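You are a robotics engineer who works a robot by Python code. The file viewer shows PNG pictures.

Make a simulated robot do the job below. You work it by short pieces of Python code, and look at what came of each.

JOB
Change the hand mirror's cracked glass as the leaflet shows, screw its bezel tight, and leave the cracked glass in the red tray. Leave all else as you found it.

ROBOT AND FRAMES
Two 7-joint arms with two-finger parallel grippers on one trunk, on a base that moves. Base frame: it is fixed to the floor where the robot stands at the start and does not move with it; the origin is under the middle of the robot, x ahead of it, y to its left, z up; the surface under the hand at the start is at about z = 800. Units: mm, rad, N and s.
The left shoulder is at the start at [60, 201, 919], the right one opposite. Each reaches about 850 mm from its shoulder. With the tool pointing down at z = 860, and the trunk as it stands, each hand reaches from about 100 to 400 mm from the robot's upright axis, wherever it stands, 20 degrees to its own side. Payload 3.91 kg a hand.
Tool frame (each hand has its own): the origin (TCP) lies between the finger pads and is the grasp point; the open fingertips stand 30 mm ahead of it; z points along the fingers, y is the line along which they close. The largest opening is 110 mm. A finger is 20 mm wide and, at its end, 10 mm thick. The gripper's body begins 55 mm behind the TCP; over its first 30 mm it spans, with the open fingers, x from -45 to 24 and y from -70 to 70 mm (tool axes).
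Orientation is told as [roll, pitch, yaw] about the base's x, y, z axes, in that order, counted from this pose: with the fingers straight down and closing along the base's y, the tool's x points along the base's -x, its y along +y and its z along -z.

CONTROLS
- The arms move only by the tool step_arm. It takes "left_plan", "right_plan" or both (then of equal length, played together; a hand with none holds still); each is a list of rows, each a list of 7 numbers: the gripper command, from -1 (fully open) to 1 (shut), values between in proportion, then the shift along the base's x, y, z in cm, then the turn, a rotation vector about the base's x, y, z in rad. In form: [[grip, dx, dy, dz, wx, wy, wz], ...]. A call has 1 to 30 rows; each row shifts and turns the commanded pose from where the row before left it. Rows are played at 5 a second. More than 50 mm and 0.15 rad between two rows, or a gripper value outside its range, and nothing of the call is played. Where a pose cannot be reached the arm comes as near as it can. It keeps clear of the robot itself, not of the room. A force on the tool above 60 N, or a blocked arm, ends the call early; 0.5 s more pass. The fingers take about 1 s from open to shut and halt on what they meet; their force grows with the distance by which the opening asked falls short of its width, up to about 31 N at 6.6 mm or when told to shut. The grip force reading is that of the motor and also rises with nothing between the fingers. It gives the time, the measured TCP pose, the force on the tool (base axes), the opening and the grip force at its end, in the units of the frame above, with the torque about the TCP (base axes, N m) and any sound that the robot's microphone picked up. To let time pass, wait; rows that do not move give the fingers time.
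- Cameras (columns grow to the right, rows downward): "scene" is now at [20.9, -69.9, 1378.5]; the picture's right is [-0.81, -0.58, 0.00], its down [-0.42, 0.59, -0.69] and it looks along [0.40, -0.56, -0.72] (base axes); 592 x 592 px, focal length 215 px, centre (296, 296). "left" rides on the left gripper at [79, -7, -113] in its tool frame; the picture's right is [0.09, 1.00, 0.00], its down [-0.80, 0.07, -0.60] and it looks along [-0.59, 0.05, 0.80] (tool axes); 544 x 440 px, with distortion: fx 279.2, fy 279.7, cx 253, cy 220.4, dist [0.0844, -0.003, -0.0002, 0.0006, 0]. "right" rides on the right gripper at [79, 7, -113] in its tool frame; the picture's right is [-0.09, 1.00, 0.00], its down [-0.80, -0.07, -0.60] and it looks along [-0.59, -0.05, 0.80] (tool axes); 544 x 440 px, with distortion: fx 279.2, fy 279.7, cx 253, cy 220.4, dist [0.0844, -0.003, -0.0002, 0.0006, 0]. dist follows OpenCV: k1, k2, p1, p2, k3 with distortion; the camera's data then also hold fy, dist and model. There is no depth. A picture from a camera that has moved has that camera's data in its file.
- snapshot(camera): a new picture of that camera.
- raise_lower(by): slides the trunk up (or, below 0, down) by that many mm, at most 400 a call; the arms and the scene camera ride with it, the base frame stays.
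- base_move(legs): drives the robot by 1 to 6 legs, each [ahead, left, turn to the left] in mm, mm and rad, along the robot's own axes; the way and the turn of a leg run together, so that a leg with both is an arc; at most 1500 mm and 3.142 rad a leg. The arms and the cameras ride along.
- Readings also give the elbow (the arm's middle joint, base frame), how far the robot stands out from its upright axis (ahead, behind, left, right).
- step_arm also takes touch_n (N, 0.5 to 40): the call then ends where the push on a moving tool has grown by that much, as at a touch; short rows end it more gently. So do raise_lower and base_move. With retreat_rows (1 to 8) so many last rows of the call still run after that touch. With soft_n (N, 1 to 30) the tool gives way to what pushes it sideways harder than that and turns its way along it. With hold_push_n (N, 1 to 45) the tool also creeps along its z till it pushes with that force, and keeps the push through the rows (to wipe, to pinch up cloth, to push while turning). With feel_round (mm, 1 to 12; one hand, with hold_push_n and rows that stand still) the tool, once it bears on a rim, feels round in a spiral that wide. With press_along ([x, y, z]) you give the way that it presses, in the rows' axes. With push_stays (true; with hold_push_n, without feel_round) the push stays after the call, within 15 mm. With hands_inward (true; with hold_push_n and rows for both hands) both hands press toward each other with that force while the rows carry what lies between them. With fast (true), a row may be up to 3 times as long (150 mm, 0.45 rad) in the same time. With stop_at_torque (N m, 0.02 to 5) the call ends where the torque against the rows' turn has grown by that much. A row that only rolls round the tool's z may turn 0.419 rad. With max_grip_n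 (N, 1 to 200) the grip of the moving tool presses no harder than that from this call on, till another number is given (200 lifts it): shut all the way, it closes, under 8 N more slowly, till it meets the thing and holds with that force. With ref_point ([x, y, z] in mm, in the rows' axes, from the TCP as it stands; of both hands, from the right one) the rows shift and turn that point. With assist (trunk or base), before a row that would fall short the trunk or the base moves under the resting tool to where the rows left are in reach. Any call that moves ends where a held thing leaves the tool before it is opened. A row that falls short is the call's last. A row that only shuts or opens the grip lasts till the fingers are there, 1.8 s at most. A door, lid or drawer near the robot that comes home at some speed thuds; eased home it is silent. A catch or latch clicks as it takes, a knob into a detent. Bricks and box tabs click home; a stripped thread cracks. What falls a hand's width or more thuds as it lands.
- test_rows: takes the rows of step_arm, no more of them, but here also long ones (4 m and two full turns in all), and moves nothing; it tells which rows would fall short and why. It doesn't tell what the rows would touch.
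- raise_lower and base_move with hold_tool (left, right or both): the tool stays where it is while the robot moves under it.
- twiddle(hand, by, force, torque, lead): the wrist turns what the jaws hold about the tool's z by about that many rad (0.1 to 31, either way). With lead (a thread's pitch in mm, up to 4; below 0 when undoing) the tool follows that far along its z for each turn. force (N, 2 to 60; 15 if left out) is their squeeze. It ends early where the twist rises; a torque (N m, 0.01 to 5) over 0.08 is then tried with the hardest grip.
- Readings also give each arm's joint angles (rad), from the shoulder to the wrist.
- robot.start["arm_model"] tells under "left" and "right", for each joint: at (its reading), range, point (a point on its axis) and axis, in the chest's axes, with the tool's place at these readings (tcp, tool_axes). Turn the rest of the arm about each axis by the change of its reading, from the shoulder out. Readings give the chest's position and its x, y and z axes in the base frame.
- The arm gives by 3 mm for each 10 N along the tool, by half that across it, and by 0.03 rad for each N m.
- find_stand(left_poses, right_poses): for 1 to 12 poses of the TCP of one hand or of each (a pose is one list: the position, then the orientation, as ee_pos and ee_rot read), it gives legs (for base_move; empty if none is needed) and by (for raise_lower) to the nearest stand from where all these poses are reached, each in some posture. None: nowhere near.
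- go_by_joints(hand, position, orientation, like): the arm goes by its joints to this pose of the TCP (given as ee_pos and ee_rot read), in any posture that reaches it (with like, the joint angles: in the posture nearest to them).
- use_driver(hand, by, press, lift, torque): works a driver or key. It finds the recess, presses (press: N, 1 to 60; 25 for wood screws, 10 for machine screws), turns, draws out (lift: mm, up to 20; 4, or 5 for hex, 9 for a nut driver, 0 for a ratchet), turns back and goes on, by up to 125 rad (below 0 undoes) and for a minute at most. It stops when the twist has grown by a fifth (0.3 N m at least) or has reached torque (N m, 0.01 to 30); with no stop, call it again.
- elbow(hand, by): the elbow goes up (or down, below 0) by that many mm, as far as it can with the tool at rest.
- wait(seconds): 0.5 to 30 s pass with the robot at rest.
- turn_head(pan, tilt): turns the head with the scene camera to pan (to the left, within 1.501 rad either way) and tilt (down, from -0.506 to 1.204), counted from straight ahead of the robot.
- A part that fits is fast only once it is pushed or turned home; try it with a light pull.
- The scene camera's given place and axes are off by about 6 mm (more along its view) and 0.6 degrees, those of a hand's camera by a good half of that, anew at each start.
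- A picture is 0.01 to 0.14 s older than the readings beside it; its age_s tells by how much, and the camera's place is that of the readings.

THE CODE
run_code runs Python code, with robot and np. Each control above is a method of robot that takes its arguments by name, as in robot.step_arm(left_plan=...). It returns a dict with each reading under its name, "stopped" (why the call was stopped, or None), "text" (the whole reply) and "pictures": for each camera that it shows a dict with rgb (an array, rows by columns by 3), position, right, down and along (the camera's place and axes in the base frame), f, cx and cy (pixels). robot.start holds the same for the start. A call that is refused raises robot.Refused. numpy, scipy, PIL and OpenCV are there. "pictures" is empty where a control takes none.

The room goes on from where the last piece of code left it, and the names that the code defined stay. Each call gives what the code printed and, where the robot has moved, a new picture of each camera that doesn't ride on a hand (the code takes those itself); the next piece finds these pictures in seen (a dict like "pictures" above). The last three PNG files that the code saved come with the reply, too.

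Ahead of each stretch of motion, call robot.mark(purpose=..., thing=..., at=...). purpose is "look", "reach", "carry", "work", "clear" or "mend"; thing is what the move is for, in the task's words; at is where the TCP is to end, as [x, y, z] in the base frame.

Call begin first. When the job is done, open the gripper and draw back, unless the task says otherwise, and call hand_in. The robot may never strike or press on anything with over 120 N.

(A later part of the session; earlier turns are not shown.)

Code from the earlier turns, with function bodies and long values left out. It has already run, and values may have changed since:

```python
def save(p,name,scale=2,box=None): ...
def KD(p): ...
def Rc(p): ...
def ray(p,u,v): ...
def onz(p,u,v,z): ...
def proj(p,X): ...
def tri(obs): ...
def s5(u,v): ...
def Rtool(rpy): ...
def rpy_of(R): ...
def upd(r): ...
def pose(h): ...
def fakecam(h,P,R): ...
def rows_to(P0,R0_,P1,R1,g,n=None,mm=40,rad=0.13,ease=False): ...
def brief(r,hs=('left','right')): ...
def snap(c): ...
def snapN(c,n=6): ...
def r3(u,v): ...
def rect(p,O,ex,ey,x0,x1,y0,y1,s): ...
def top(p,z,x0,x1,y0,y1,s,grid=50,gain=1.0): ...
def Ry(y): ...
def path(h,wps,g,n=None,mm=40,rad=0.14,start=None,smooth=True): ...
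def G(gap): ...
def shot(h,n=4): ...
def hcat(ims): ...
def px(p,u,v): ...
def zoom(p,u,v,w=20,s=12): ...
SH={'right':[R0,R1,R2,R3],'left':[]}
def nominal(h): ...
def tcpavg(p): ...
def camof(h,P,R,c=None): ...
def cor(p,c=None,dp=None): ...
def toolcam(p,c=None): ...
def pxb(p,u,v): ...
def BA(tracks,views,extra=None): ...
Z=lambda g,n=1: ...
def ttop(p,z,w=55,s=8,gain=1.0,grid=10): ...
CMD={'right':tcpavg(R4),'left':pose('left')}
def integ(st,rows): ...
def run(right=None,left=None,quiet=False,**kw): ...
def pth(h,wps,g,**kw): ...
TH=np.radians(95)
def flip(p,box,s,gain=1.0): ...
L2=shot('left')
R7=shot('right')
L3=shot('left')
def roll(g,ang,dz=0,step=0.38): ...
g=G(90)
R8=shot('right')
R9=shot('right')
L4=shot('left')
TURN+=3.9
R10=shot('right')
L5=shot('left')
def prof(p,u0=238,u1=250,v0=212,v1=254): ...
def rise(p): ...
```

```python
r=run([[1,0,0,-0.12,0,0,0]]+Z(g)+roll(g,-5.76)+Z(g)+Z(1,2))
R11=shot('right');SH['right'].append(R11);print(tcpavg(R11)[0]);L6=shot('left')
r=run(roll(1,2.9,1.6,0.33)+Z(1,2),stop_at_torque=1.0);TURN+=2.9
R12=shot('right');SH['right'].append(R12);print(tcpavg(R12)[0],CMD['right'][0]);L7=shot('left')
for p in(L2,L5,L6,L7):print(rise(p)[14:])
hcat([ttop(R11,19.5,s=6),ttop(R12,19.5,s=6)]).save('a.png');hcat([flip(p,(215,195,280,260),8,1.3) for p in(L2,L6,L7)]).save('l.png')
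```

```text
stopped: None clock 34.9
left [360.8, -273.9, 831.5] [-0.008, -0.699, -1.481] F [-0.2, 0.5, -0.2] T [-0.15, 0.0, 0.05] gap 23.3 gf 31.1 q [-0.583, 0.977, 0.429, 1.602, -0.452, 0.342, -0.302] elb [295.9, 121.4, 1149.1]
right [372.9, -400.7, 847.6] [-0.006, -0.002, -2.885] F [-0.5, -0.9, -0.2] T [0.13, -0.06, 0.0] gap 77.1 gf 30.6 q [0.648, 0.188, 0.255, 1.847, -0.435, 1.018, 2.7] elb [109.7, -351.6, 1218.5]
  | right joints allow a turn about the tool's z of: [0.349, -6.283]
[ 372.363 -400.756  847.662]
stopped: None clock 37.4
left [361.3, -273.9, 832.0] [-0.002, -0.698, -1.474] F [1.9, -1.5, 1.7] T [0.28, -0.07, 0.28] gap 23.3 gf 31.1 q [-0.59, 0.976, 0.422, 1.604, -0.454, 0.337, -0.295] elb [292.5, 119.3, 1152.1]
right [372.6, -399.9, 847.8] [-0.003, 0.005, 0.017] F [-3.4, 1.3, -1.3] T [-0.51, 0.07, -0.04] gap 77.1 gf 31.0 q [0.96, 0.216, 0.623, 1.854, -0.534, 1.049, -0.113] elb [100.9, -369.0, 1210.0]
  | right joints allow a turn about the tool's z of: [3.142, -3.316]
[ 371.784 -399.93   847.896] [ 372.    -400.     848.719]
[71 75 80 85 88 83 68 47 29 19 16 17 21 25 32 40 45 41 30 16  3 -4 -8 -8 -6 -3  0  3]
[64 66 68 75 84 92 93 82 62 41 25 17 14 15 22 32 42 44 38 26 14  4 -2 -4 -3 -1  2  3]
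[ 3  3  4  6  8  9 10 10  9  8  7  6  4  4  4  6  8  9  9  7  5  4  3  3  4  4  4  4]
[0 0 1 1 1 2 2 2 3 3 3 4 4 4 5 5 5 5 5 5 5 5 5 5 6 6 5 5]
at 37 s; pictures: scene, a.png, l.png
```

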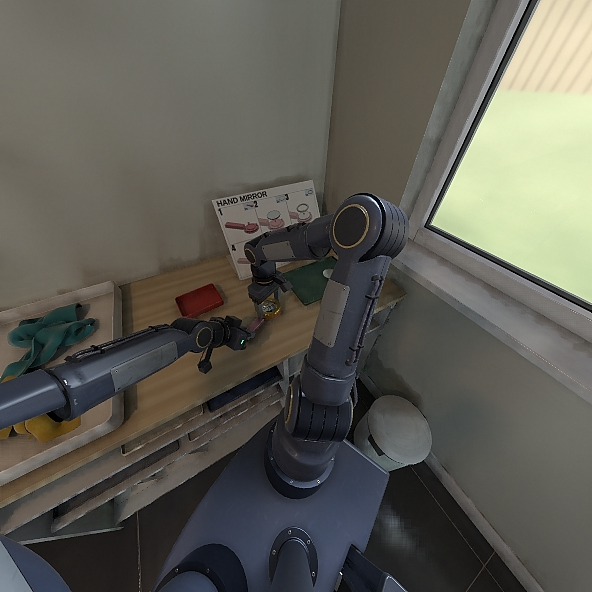

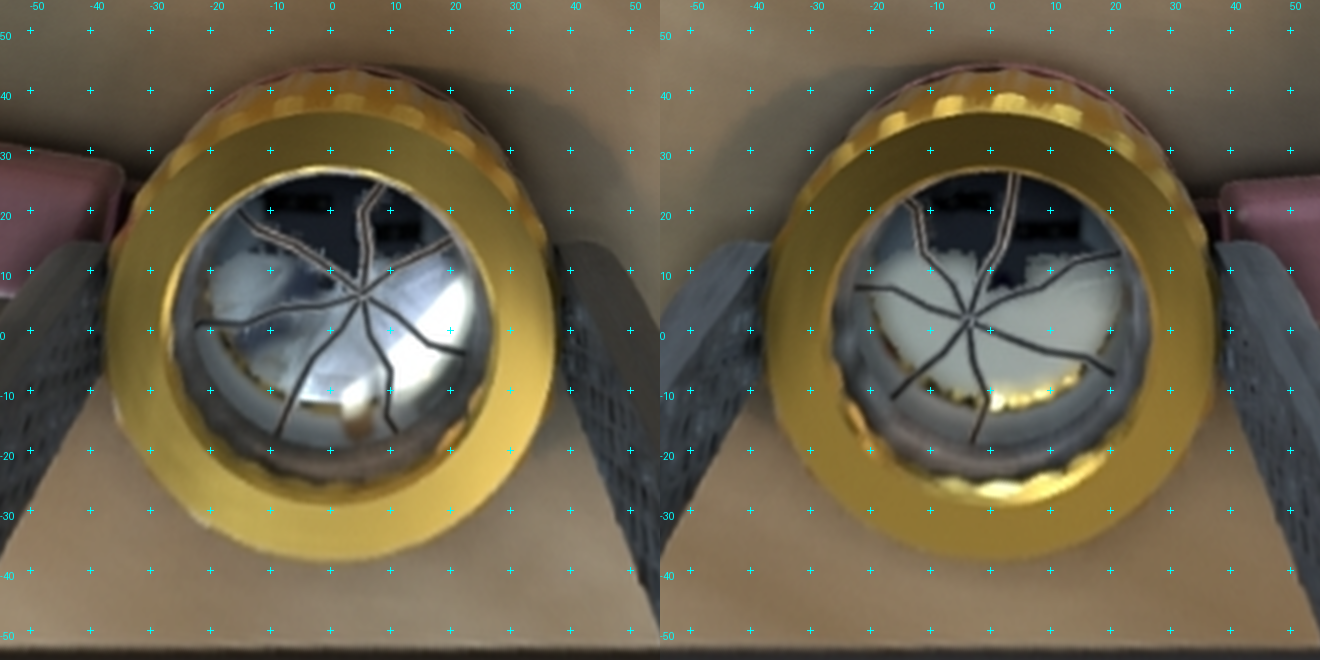

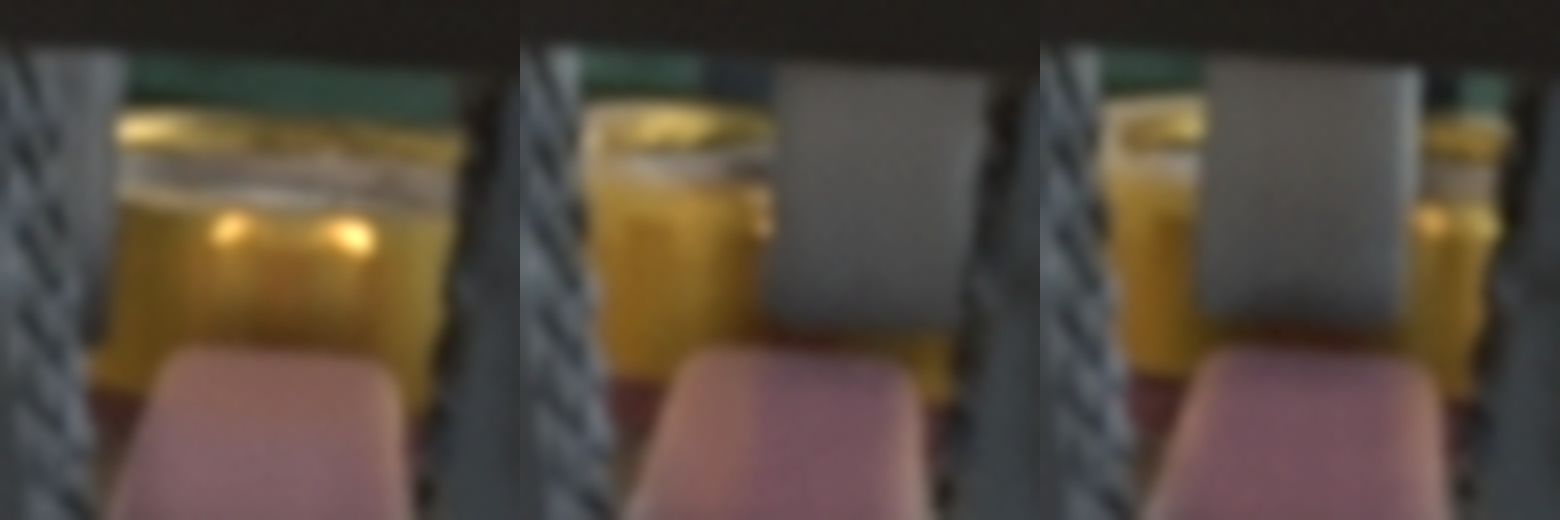

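```python
r=run(roll(1,2.9,1.2,0.33)+Z(1,3),stop_at_torque=1.0);TURN+=2.9
R13=shot('right');SH['right'].append(R13);print(tcpavg(R13)[0],CMD['right'][0]);L8=shot('left')
for p in(L2,L5,L8):print(rise(p)[14:])
hcat([ttop(R10,19.5,s=6),ttop(R13,19.5,s=6)]).save('a.png');hcat([flip(p,(215,195,280,260),8,1.3) for p in(L2,L5,L8)]).save('l.png')
```

```text
stopped: None clock 39.9
left [360.7, -273.6, 831.7] [-0.007, -0.702, -1.48] F [-0.1, 0.6, 0.0] T [-0.14, 0.03, 0.01] gap 23.3 gf 30.5 q [-0.579, 0.976, 0.433, 1.606, -0.452, 0.339, -0.304] elb [296.0, 123.8, 1149.0]
right [371.4, -399.8, 847.4] [-0.002, -0.001, 2.915] F [0.4, -0.8, -1.9] T [0.0, -0.01, -0.01] gap 77.1 gf 31.0 q [1.333, 0.332, 1.112, 1.85, -0.707, 1.147, -2.871] elb [87.2, -407.5, 1184.5]
  | right joints allow a turn about the tool's z of: [6.109, -0.524]
[ 370.905 -399.738  848.425] [ 372.    -400.     849.919]
[71 75 80 85 88 83 68 47 29 19 16 17 21 25 32 40 45 41 30 16  3 -4 -8 -8 -6 -3  0  3]
[64 66 68 75 84 92 93 82 62 41 25 17 14 15 22 32 42 44 38 26 14  4 -2 -4 -3 -1  2  3]
[54 54 56 59 65 74 82 85 77 60 41 26 17 14 16 21 28 34 34 29 19  9  1 -3 -4 -2  0  3]
at 40 s; pictures: scene, a.png, l.png
```

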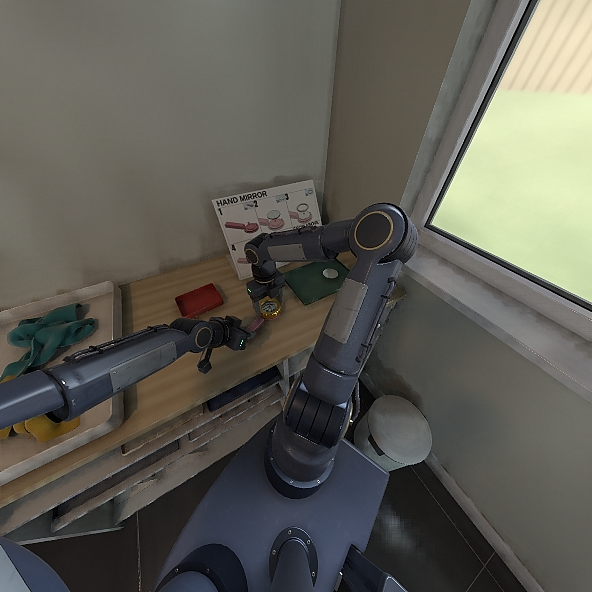

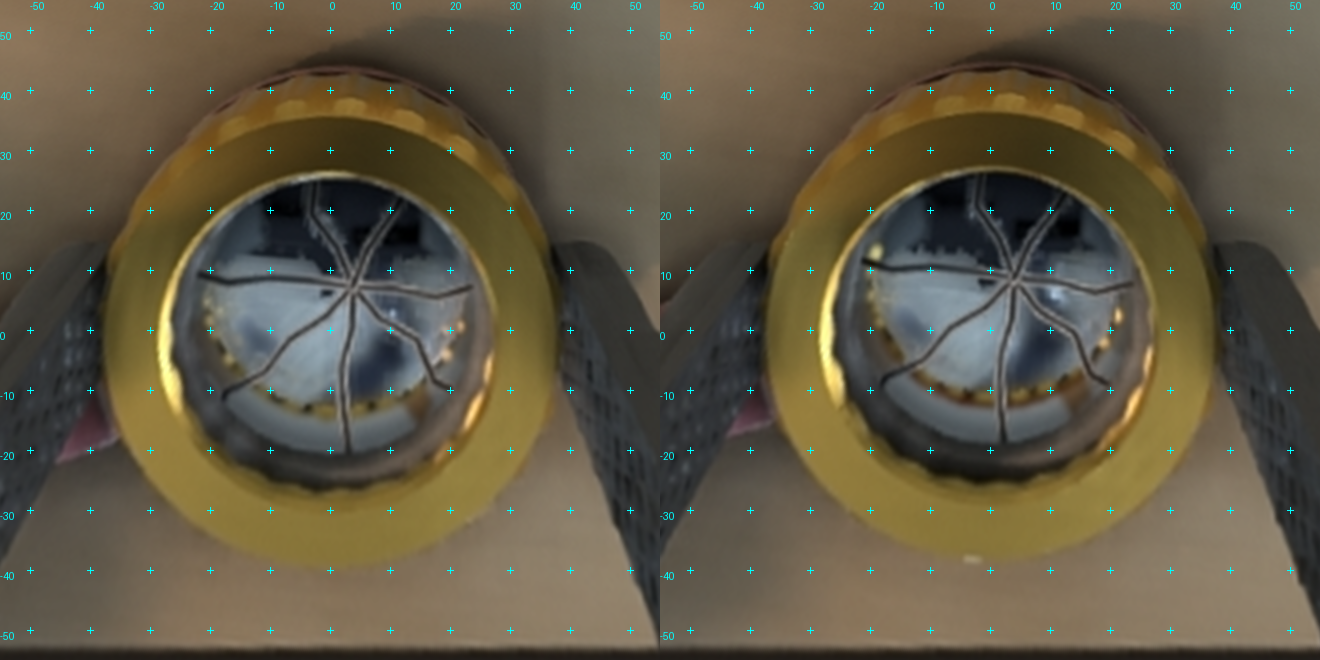

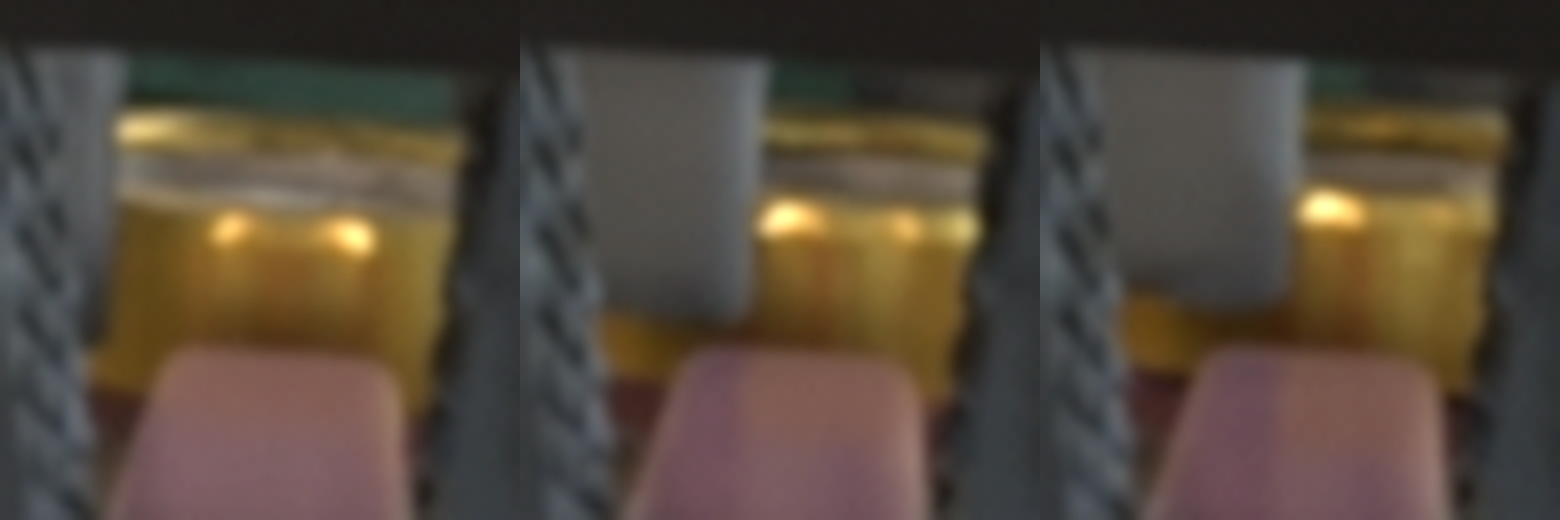

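```python
r=run([[1,0,0,0.08,0,0,0]]*2+Z(1,3))
R14=shot('right');print(tcpavg(R14)[0],CMD['right'][0]);L9=shot('left')
for p in(L8,L9):print(rise(p)[14:])
hcat([flip(p,(215,195,280,260),8,1.3) for p in(L2,L8,L9)]).save('l.png')
```

```text
stopped: None clock 41.0
left [361.0, -273.7, 832.7] [-0.007, -0.704, -1.48] F [1.0, 0.6, 2.0] T [-0.19, 0.02, 0.03] gap 23.3 gf 31.3 q [-0.579, 0.976, 0.435, 1.606, -0.452, 0.337, -0.305] elb [296.0, 123.8, 1149.0]
right [372.5, -400.3, 849.2] [0.0, -0.001, 2.915] F [-0.5, -0.7, -2.4] T [-0.02, 0.01, 0.04] gap 77.1 gf 31.0 q [1.333, 0.328, 1.112, 1.848, -0.707, 1.148, -2.871] elb [87.2, -407.5, 1184.5]
  | right joints allow a turn about the tool's z of: [6.109, -0.524]
[ 372.274 -400.034  849.987] [ 372.    -400.     851.519]
[54 54 56 59 65 74 82 85 77 60 41 26 17 14 16 21 28 34 34 29 19  9  1 -3 -4 -2  0  3]
[55 56 57 59 66 75 84 86 79 63 43 27 17 14 17 23 33 41 43 35 23 12  3 -2 -3 -2  1  3]
at 41 s; pictures: scene, l.png
```

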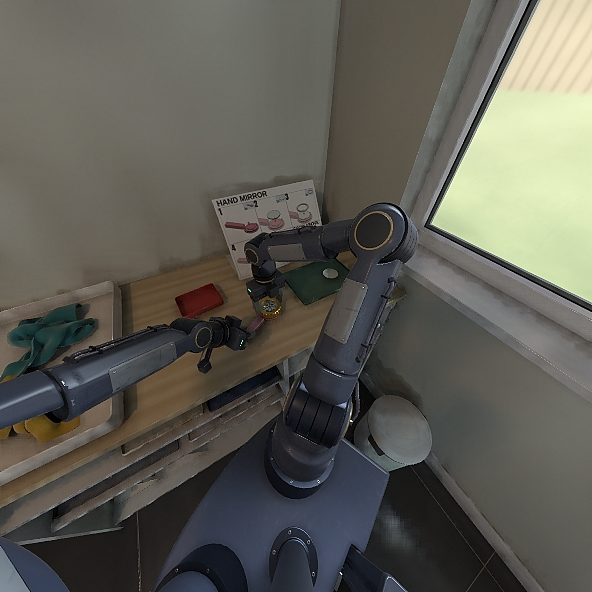

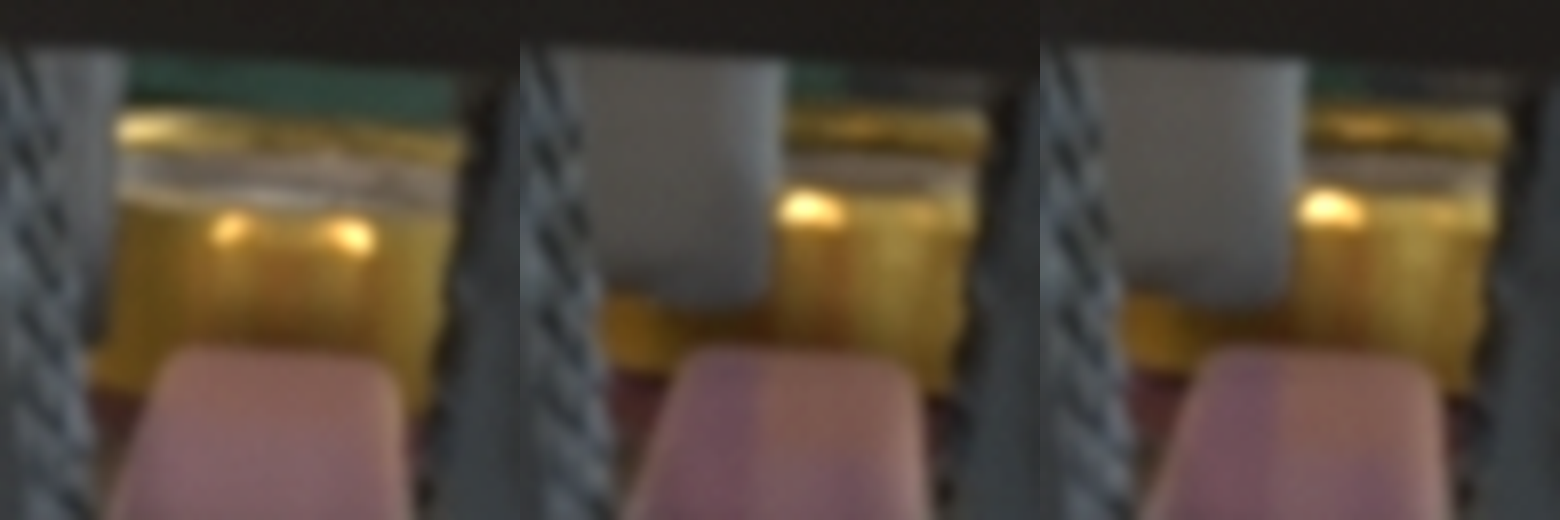

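```python
r=run([[1,0,0,-0.3,0,0,0]]+Z(g)+roll(g,-5.76)+Z(g)+Z(1,2))
R15=shot('right');SH['right'].append(R15);print(tcpavg(R15)[0])
r=run(roll(1,2.0,2.2,0.33)+Z(1,2),stop_at_torque=1.0);TURN+=2.0
R16=shot('right');SH['right'].append(R16);print(tcpavg(R16)[0],CMD['right'][0]);L10=shot('left')
for p in(L8,L10):print(rise(p)[14:])
hcat([ttop(R15,19.5,s=6),ttop(R16,19.5,s=6)]).save('a.png');hcat([flip(p,(215,195,280,260),8,1.3) for p in(L2,L8,L10)]).save('l.png')
```

```text
stopped: None clock 46.6
left [359.8, -272.7, 832.5] [-0.004, -0.698, -1.483] F [0.2, -0.3, -0.1] T [-0.09, -0.01, -0.03] gap 23.3 gf 30.8 q [-0.583, 0.977, 0.431, 1.602, -0.454, 0.344, -0.305] elb [292.9, 120.5, 1152.2]
right [371.6, -400.5, 849.0] [-0.007, 0.004, -2.849] F [0.2, -0.2, -0.4] T [0.0, 0.03, -0.01] gap 77.1 gf 31.1 q [0.665, 0.183, 0.272, 1.848, -0.433, 1.016, 2.66] elb [110.8, -349.9, 1219.7]
  | right joints allow a turn about the tool's z of: [0.349, -6.283]
[ 371.317 -400.384  848.113]
stopped: None clock 48.5
left [361.3, -273.9, 831.8] [0.001, -0.703, -1.482] F [1.3, -0.7, 0.3] T [-0.06, -0.14, 0.22] gap 23.3 gf 30.9 q [-0.59, 0.974, 0.422, 1.606, -0.456, 0.333, -0.298] elb [289.8, 118.7, 1149.7]
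right [371.3, -399.9, 850.2] [-0.001, 0.007, -0.849] F [-1.5, 0.6, -1.4] T [-0.15, 0.17, 0.0] gap 77.1 gf 31.2 q [0.848, 0.199, 0.49, 1.847, -0.489, 1.047, 0.71] elb [103.3, -359.3, 1211.9]
  | right joints allow a turn about the tool's z of: [2.269, -4.189]
[ 371.251 -399.624  850.334] [ 372.    -400.     850.719]
[54 54 56 59 65 74 82 85 77 60 41 26 17 14 16 21 28 34 34 29 19  9  1 -3 -4 -2  0  3]
[70 72 73 74 76 80 86 91 91 80 63 45 32 26 26 30 37 45 50 48 38 24 12  3 -1 -1  2  4]
at 49 s; pictures: scene, a.png, l.png
```

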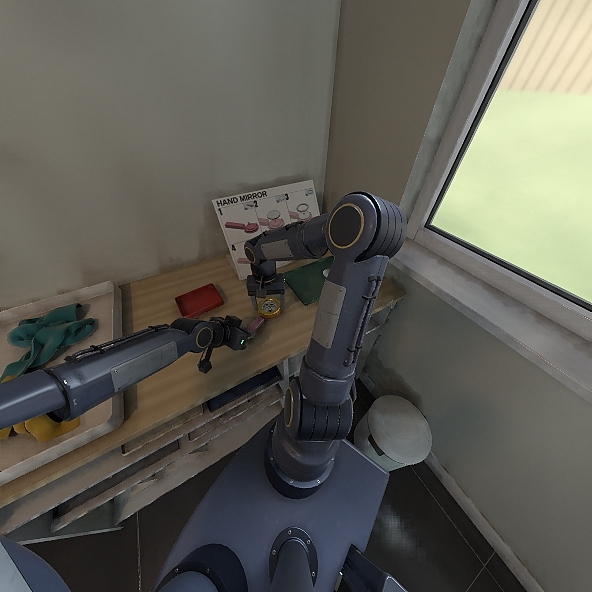

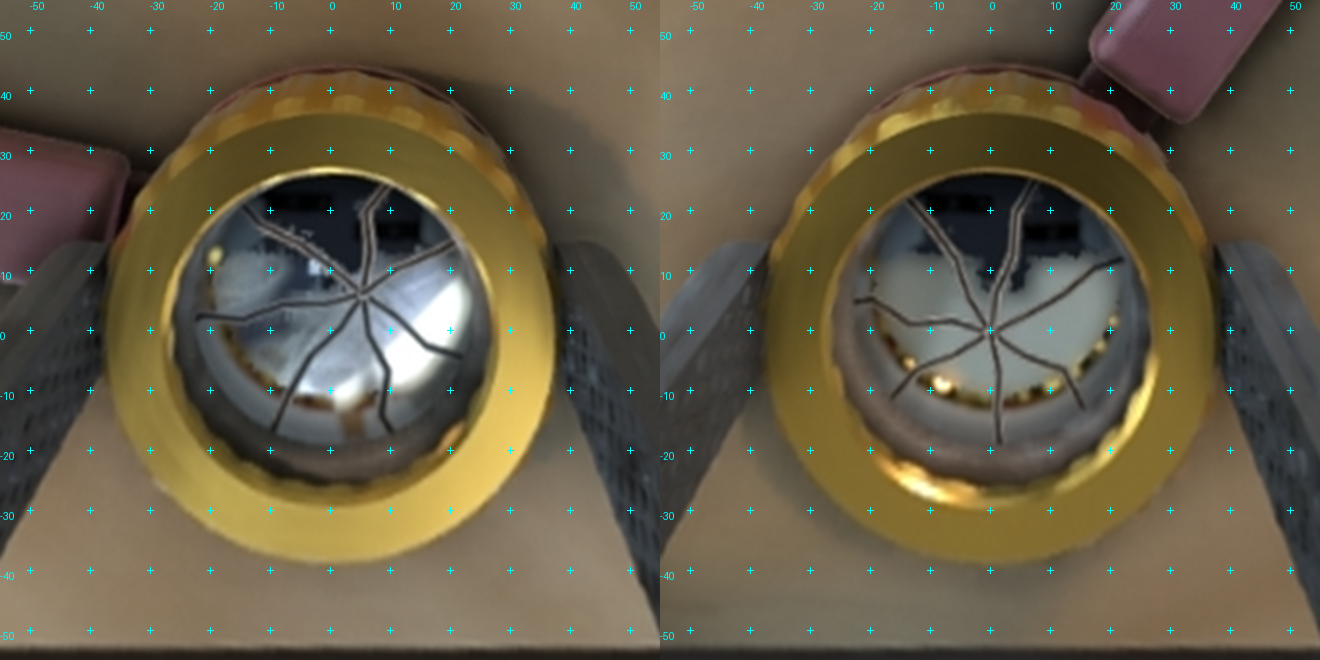

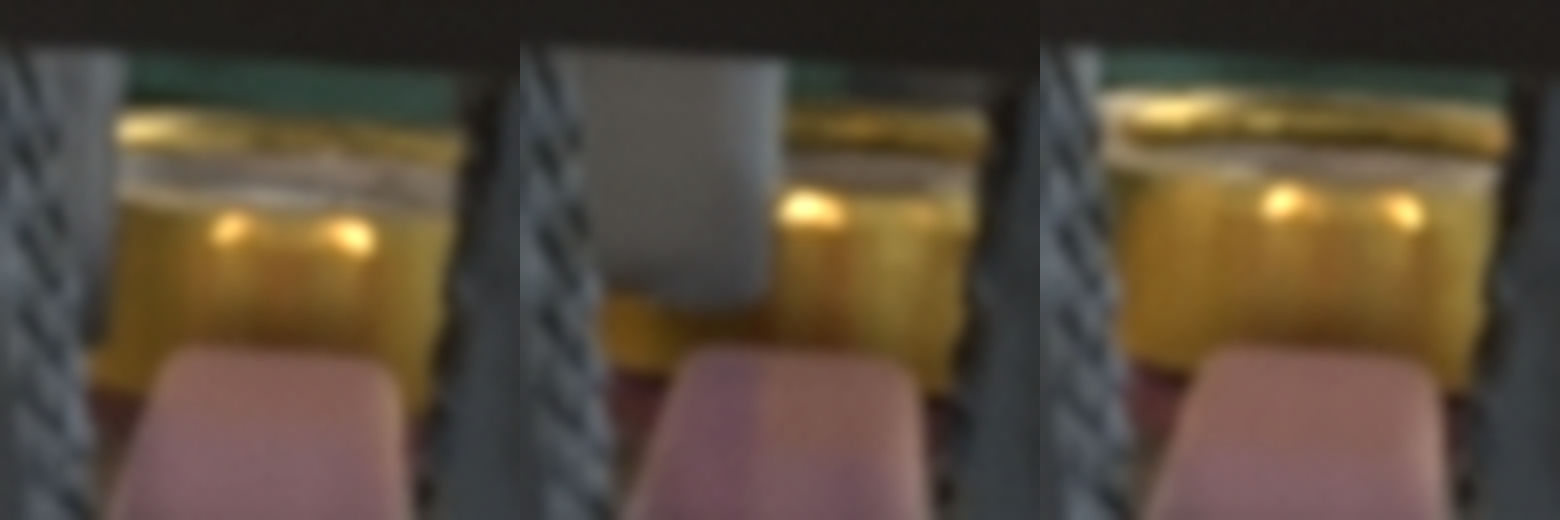

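```python
r=run(roll(1,2.0,1.0,0.33)+Z(1,2),stop_at_torque=1.0);TURN+=2.0
R17=shot('right');SH['right'].append(R17);print(tcpavg(R17)[0],CMD['right'][0]);L11=shot('left')
for p in(L8,L10,L11):print(rise(p)[14:])
hcat([ttop(R16,19.5,s=6),ttop(R17,19.5,s=6)]).save('a.png');hcat([flip(p,(215,195,280,260),8,1.3) for p in(L2,L10,L11)]).save('l.png')
```

```text
stopped: None clock 50.4
left [361.0, -274.9, 831.9] [-0.002, -0.699, -1.484] F [0.3, -0.6, 0.7] T [-0.04, -0.03, 0.01] gap 23.3 gf 31.2 q [-0.585, 0.976, 0.431, 1.602, -0.454, 0.344, -0.304] elb [295.2, 120.5, 1151.4]
right [370.1, -400.0, 851.1] [-0.004, 0.002, 1.156] F [-1.0, -0.5, 0.2] T [-0.01, -0.01, 0.02] gap 77.1 gf 30.7 q [1.091, 0.227, 0.78, 1.85, -0.567, 1.072, -1.227] elb [96.1, -379.0, 1203.2]
  | right joints allow a turn about the tool's z of: [4.363, -2.269]
[ 370.908 -399.574  850.954] [ 372.    -400.     851.719]
[54 54 56 59 65 74 82 85 77 60 41 26 17 14 16 21 28 34 34 29 19  9  1 -3 -4 -2  0  3]
[70 72 73 74 76 80 86 91 91 80 63 45 32 26 26 30 37 45 50 48 38 24 12  3 -1 -1  2  4]
[68 69 70 71 72 73 75 78 84 91 96 93 81 62 46 39 40 44 49 54 59 58 48 34 19  9  4  3]
at 50 s; pictures: scene, a.png, l.png
```

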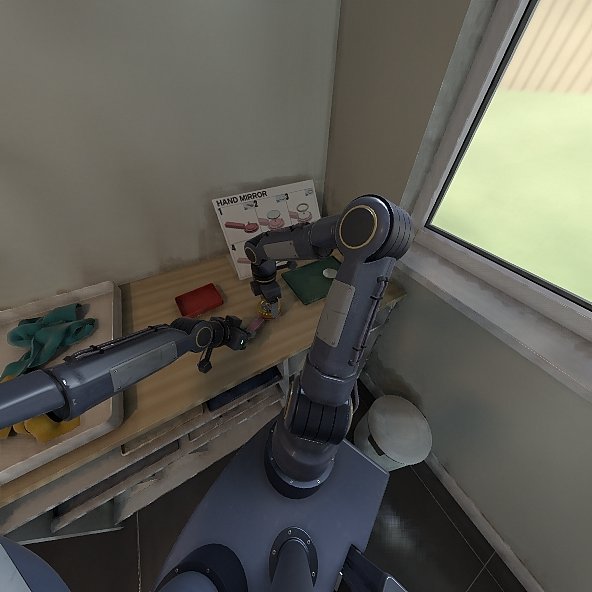

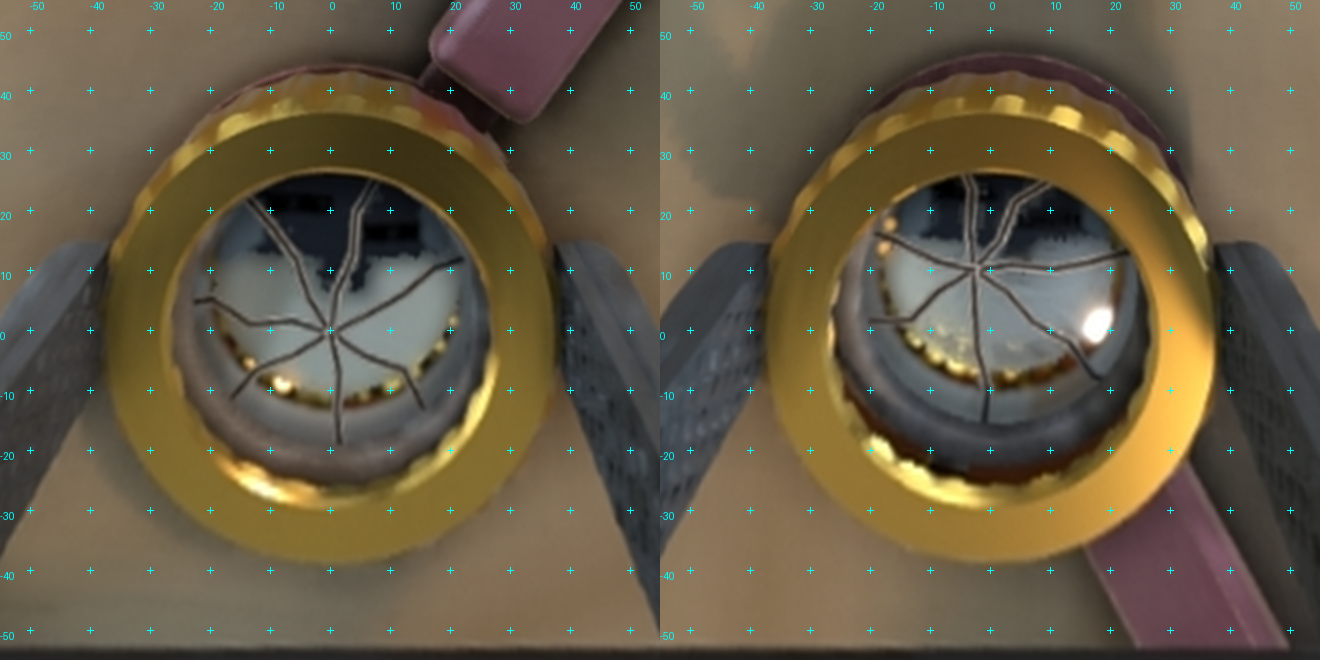

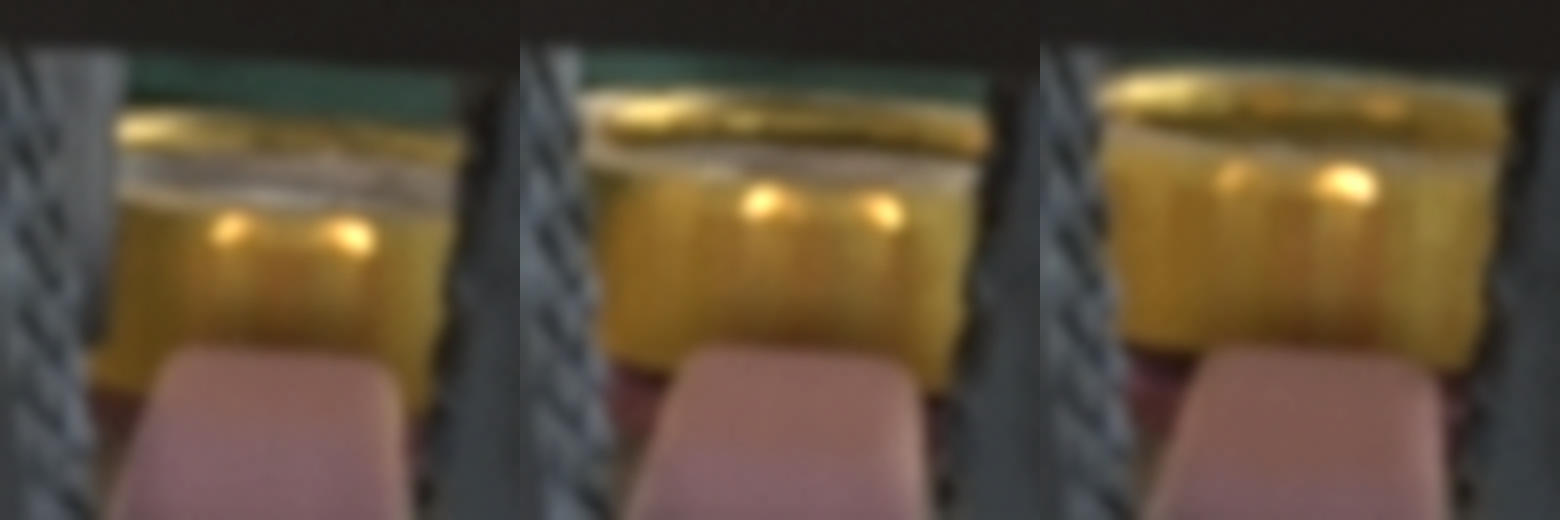

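```python
YW=TH
P0,Ra=CMD['right'];PB=np.array([343.,-588])
a=pth('right',[(P0+[0,0,10],Ra)],1,n=2)
b=path('right',[(P0+[0,0,28],Ra)],1,n=1,start=integ(CMD['right'],a))
c=path('right',[([367,-432,890],Ry(1.25)),([346,-565,885],Ry(YW-0.05)),([*PB,868],Ry(YW))],1,mm=35,start=integ(CMD['right'],a+b))
d=path('right',[([*PB,851],Ry(YW))],1,n=2,start=integ(CMD['right'],a+b+c))
robot.mark(purpose='carry',thing='bezel',at=[*PB,843])
r=run(a+b+c+d)
r=run([[1,0,0,-0.15,0,0,0]]*9,touch_n=2.5)
R18=shot('right');SH['right'].append(R18);print(tcpavg(R18)[0]);L12=shot('left');S2=shot('scene')
save(R18,'r.png');hcat([flip(p,(215,195,280,260),10,1.3) for p in(L2,L12)]).save('l.png');save(S2,'s.png',8,(230,250,370,340))
```

```text
stopped: None clock 53.1
left [361.4, -275.1, 831.9] [-0.002, -0.699, -1.484] F [0.2, -0.3, -0.5] T [0.03, 0.0, 0.01] gap 23.3 gf 30.8 q [-0.583, 0.977, 0.429, 1.602, -0.454, 0.342, -0.305] elb [295.2, 120.5, 1151.4]
right [344.0, -588.6, 850.0] [0.001, -0.001, 1.655] F [0.1, -0.1, 0.0] T [0.01, -0.03, 0.0] gap 77.1 gf 30.9 q [1.358, 0.426, 0.745, 1.405, -0.592, 1.225, -2.194] elb [87.9, -436.2, 1162.0]
  | right joints allow a turn about the tool's z of: [5.585, -0.873]
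stopped: stopped in row 7 (right hand): the force on the tool changed by as much as was asked; the commanded pose now lies on the row's line, as far along as the tool got clock 54.9
left [361.3, -275.2, 831.9] [-0.002, -0.699, -1.484] F [-0.4, -0.2, -0.5] T [0.02, -0.04, -0.03] gap 23.3 gf 30.9 q [-0.583, 0.979, 0.431, 1.602, -0.454, 0.342, -0.305] elb [295.2, 120.5, 1151.4]
right [342.9, -588.9, 843.3] [0.001, -0.001, 1.655] F [0.0, -0.2, 1.4] T [-0.04, -0.02, 0.01] gap 77.1 gf 30.6 q [1.356, 0.435, 0.738, 1.415, -0.595, 1.208, -2.19] elb [90.1, -436.3, 1162.9]
  | right joints allow a turn about the tool's z of: [5.585, -0.873]
  | stopped in row 7 (right hand): the force on the tool changed by as much as was asked; the commanded pose now lies on the row's line, as far along as the tool got
[ 342.751 -587.574  843.606]
at 55 s; pictures: scene, r.png, l.png, s.png
```

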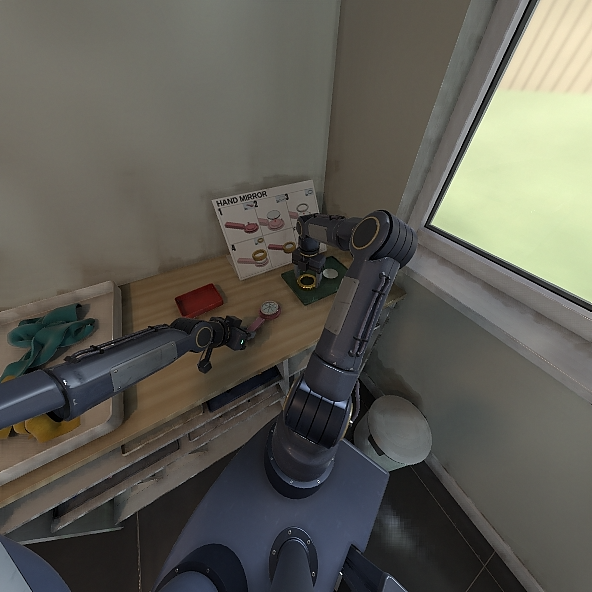

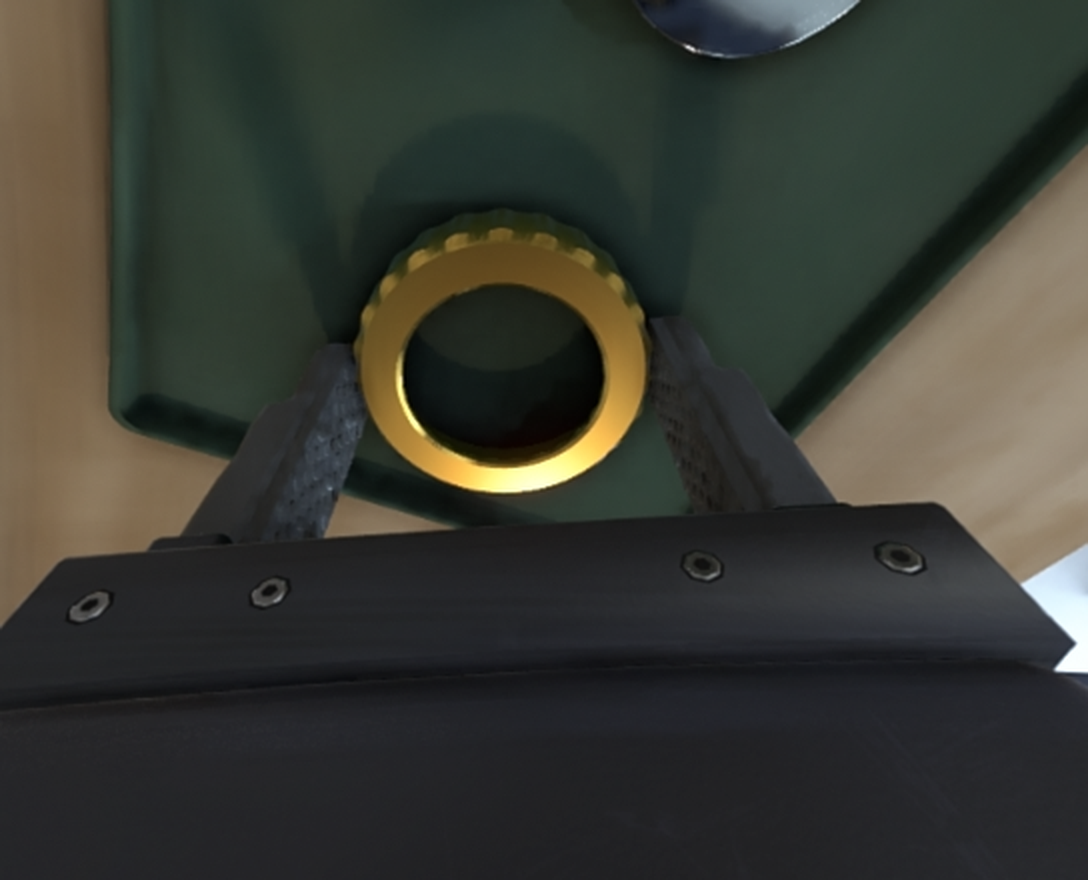

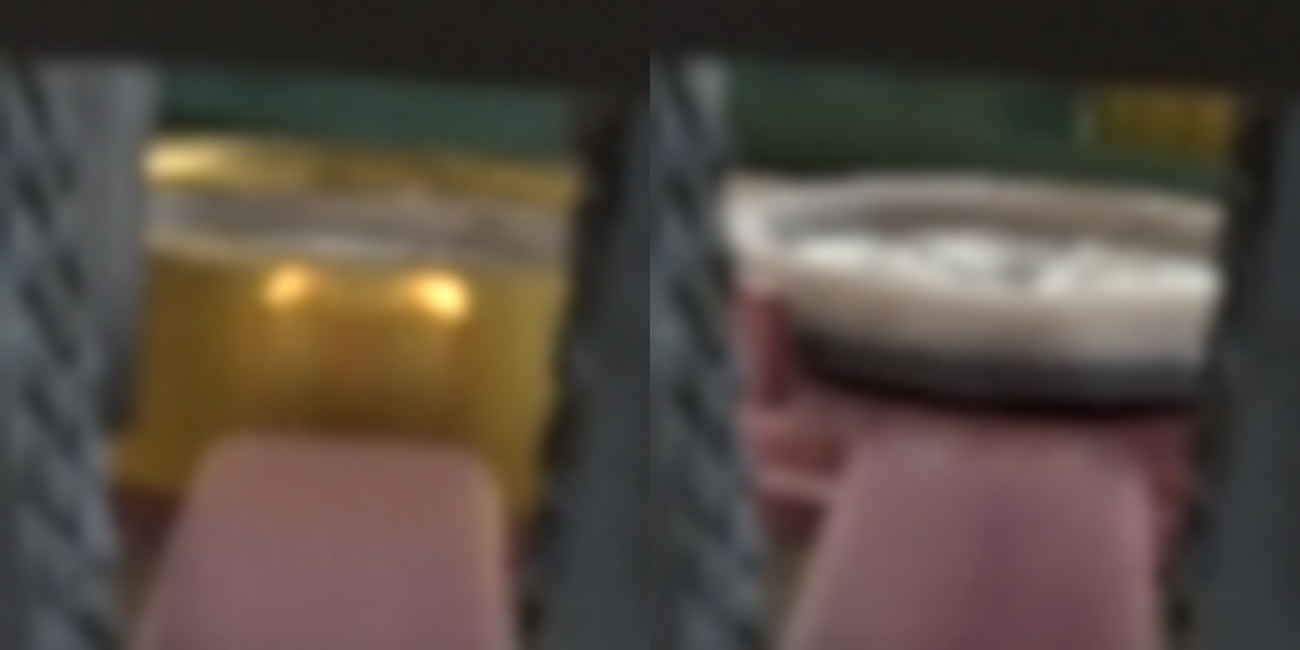

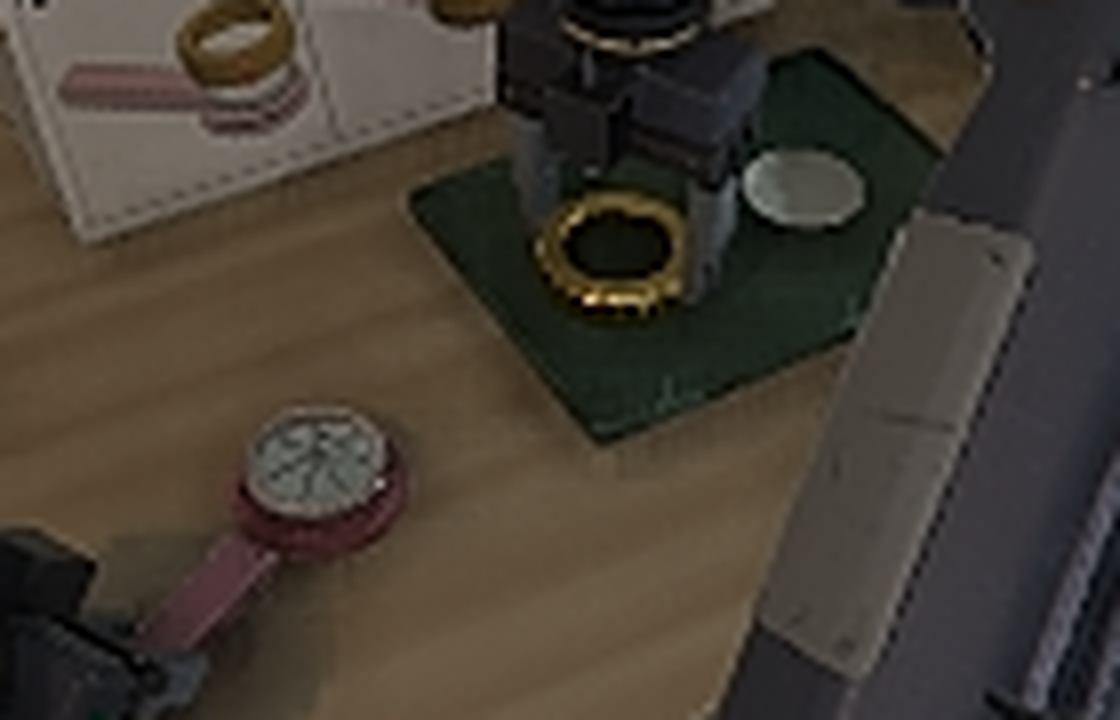

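```python
BEZ=(tcpavg(R18)[0],Ry(YW));CMD['right']=(np.array([343.,-588,843.6]),Ry(YW))
g=G(92)
robot.mark(purpose='clear',thing='bezel',at=[344,-582,872])
run(Z(g)+pth('right',[([343,-588,868],Ry(YW))],g,n=2),quiet=True)
R19=shot('right');SH['right'].append(R19)
robot.mark(purpose='reach',thing='ring',at=[372,-400,849])
r=run(pth('right',[([350,-545,885],Ry(YW)),([369,-420,880],Ry(YW)),([372,-401,868],Ry(YW))],(g,G(76)),mm=35)+Z(G(76)))
R20=shot('right');SH['right'].append(R20);print(tcpavg(R20)[0]);L13=shot('left')
save(R20,'r.png');top(cor(R20),820,315,430,-455,-335,9,10,1.2).save('a.png')
hcat([top(cor(p),806,240,400,-740,-540,4,10,1.5) for p in(R18,R19)]).save('b.png')
```

```text
stopped: None clock 58.3
left [361.4, -275.1, 831.9] [-0.002, -0.699, -1.484] F [0.2, -0.3, -0.4] T [0.02, -0.02, 0.02] gap 23.3 gf 31.8 q [-0.585, 0.979, 0.429, 1.602, -0.454, 0.342, -0.304] elb [295.2, 120.5, 1151.4]
right [371.6, -401.0, 867.8] [0.003, 0.005, 1.653] F [0.7, -0.9, 0.0] T [0.03, 0.01, -0.02] gap 76.4 gf 0.1 q [1.107, 0.204, 0.81, 1.82, -0.545, 1.124, -1.742] elb [89.0, -375.4, 1209.9]
  | right joints allow a turn about the tool's z of: [4.887, -1.745]
[ 371.843 -400.327  868.06 ]
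at 58 s; pictures: scene, r.png, a.png, b.png
```

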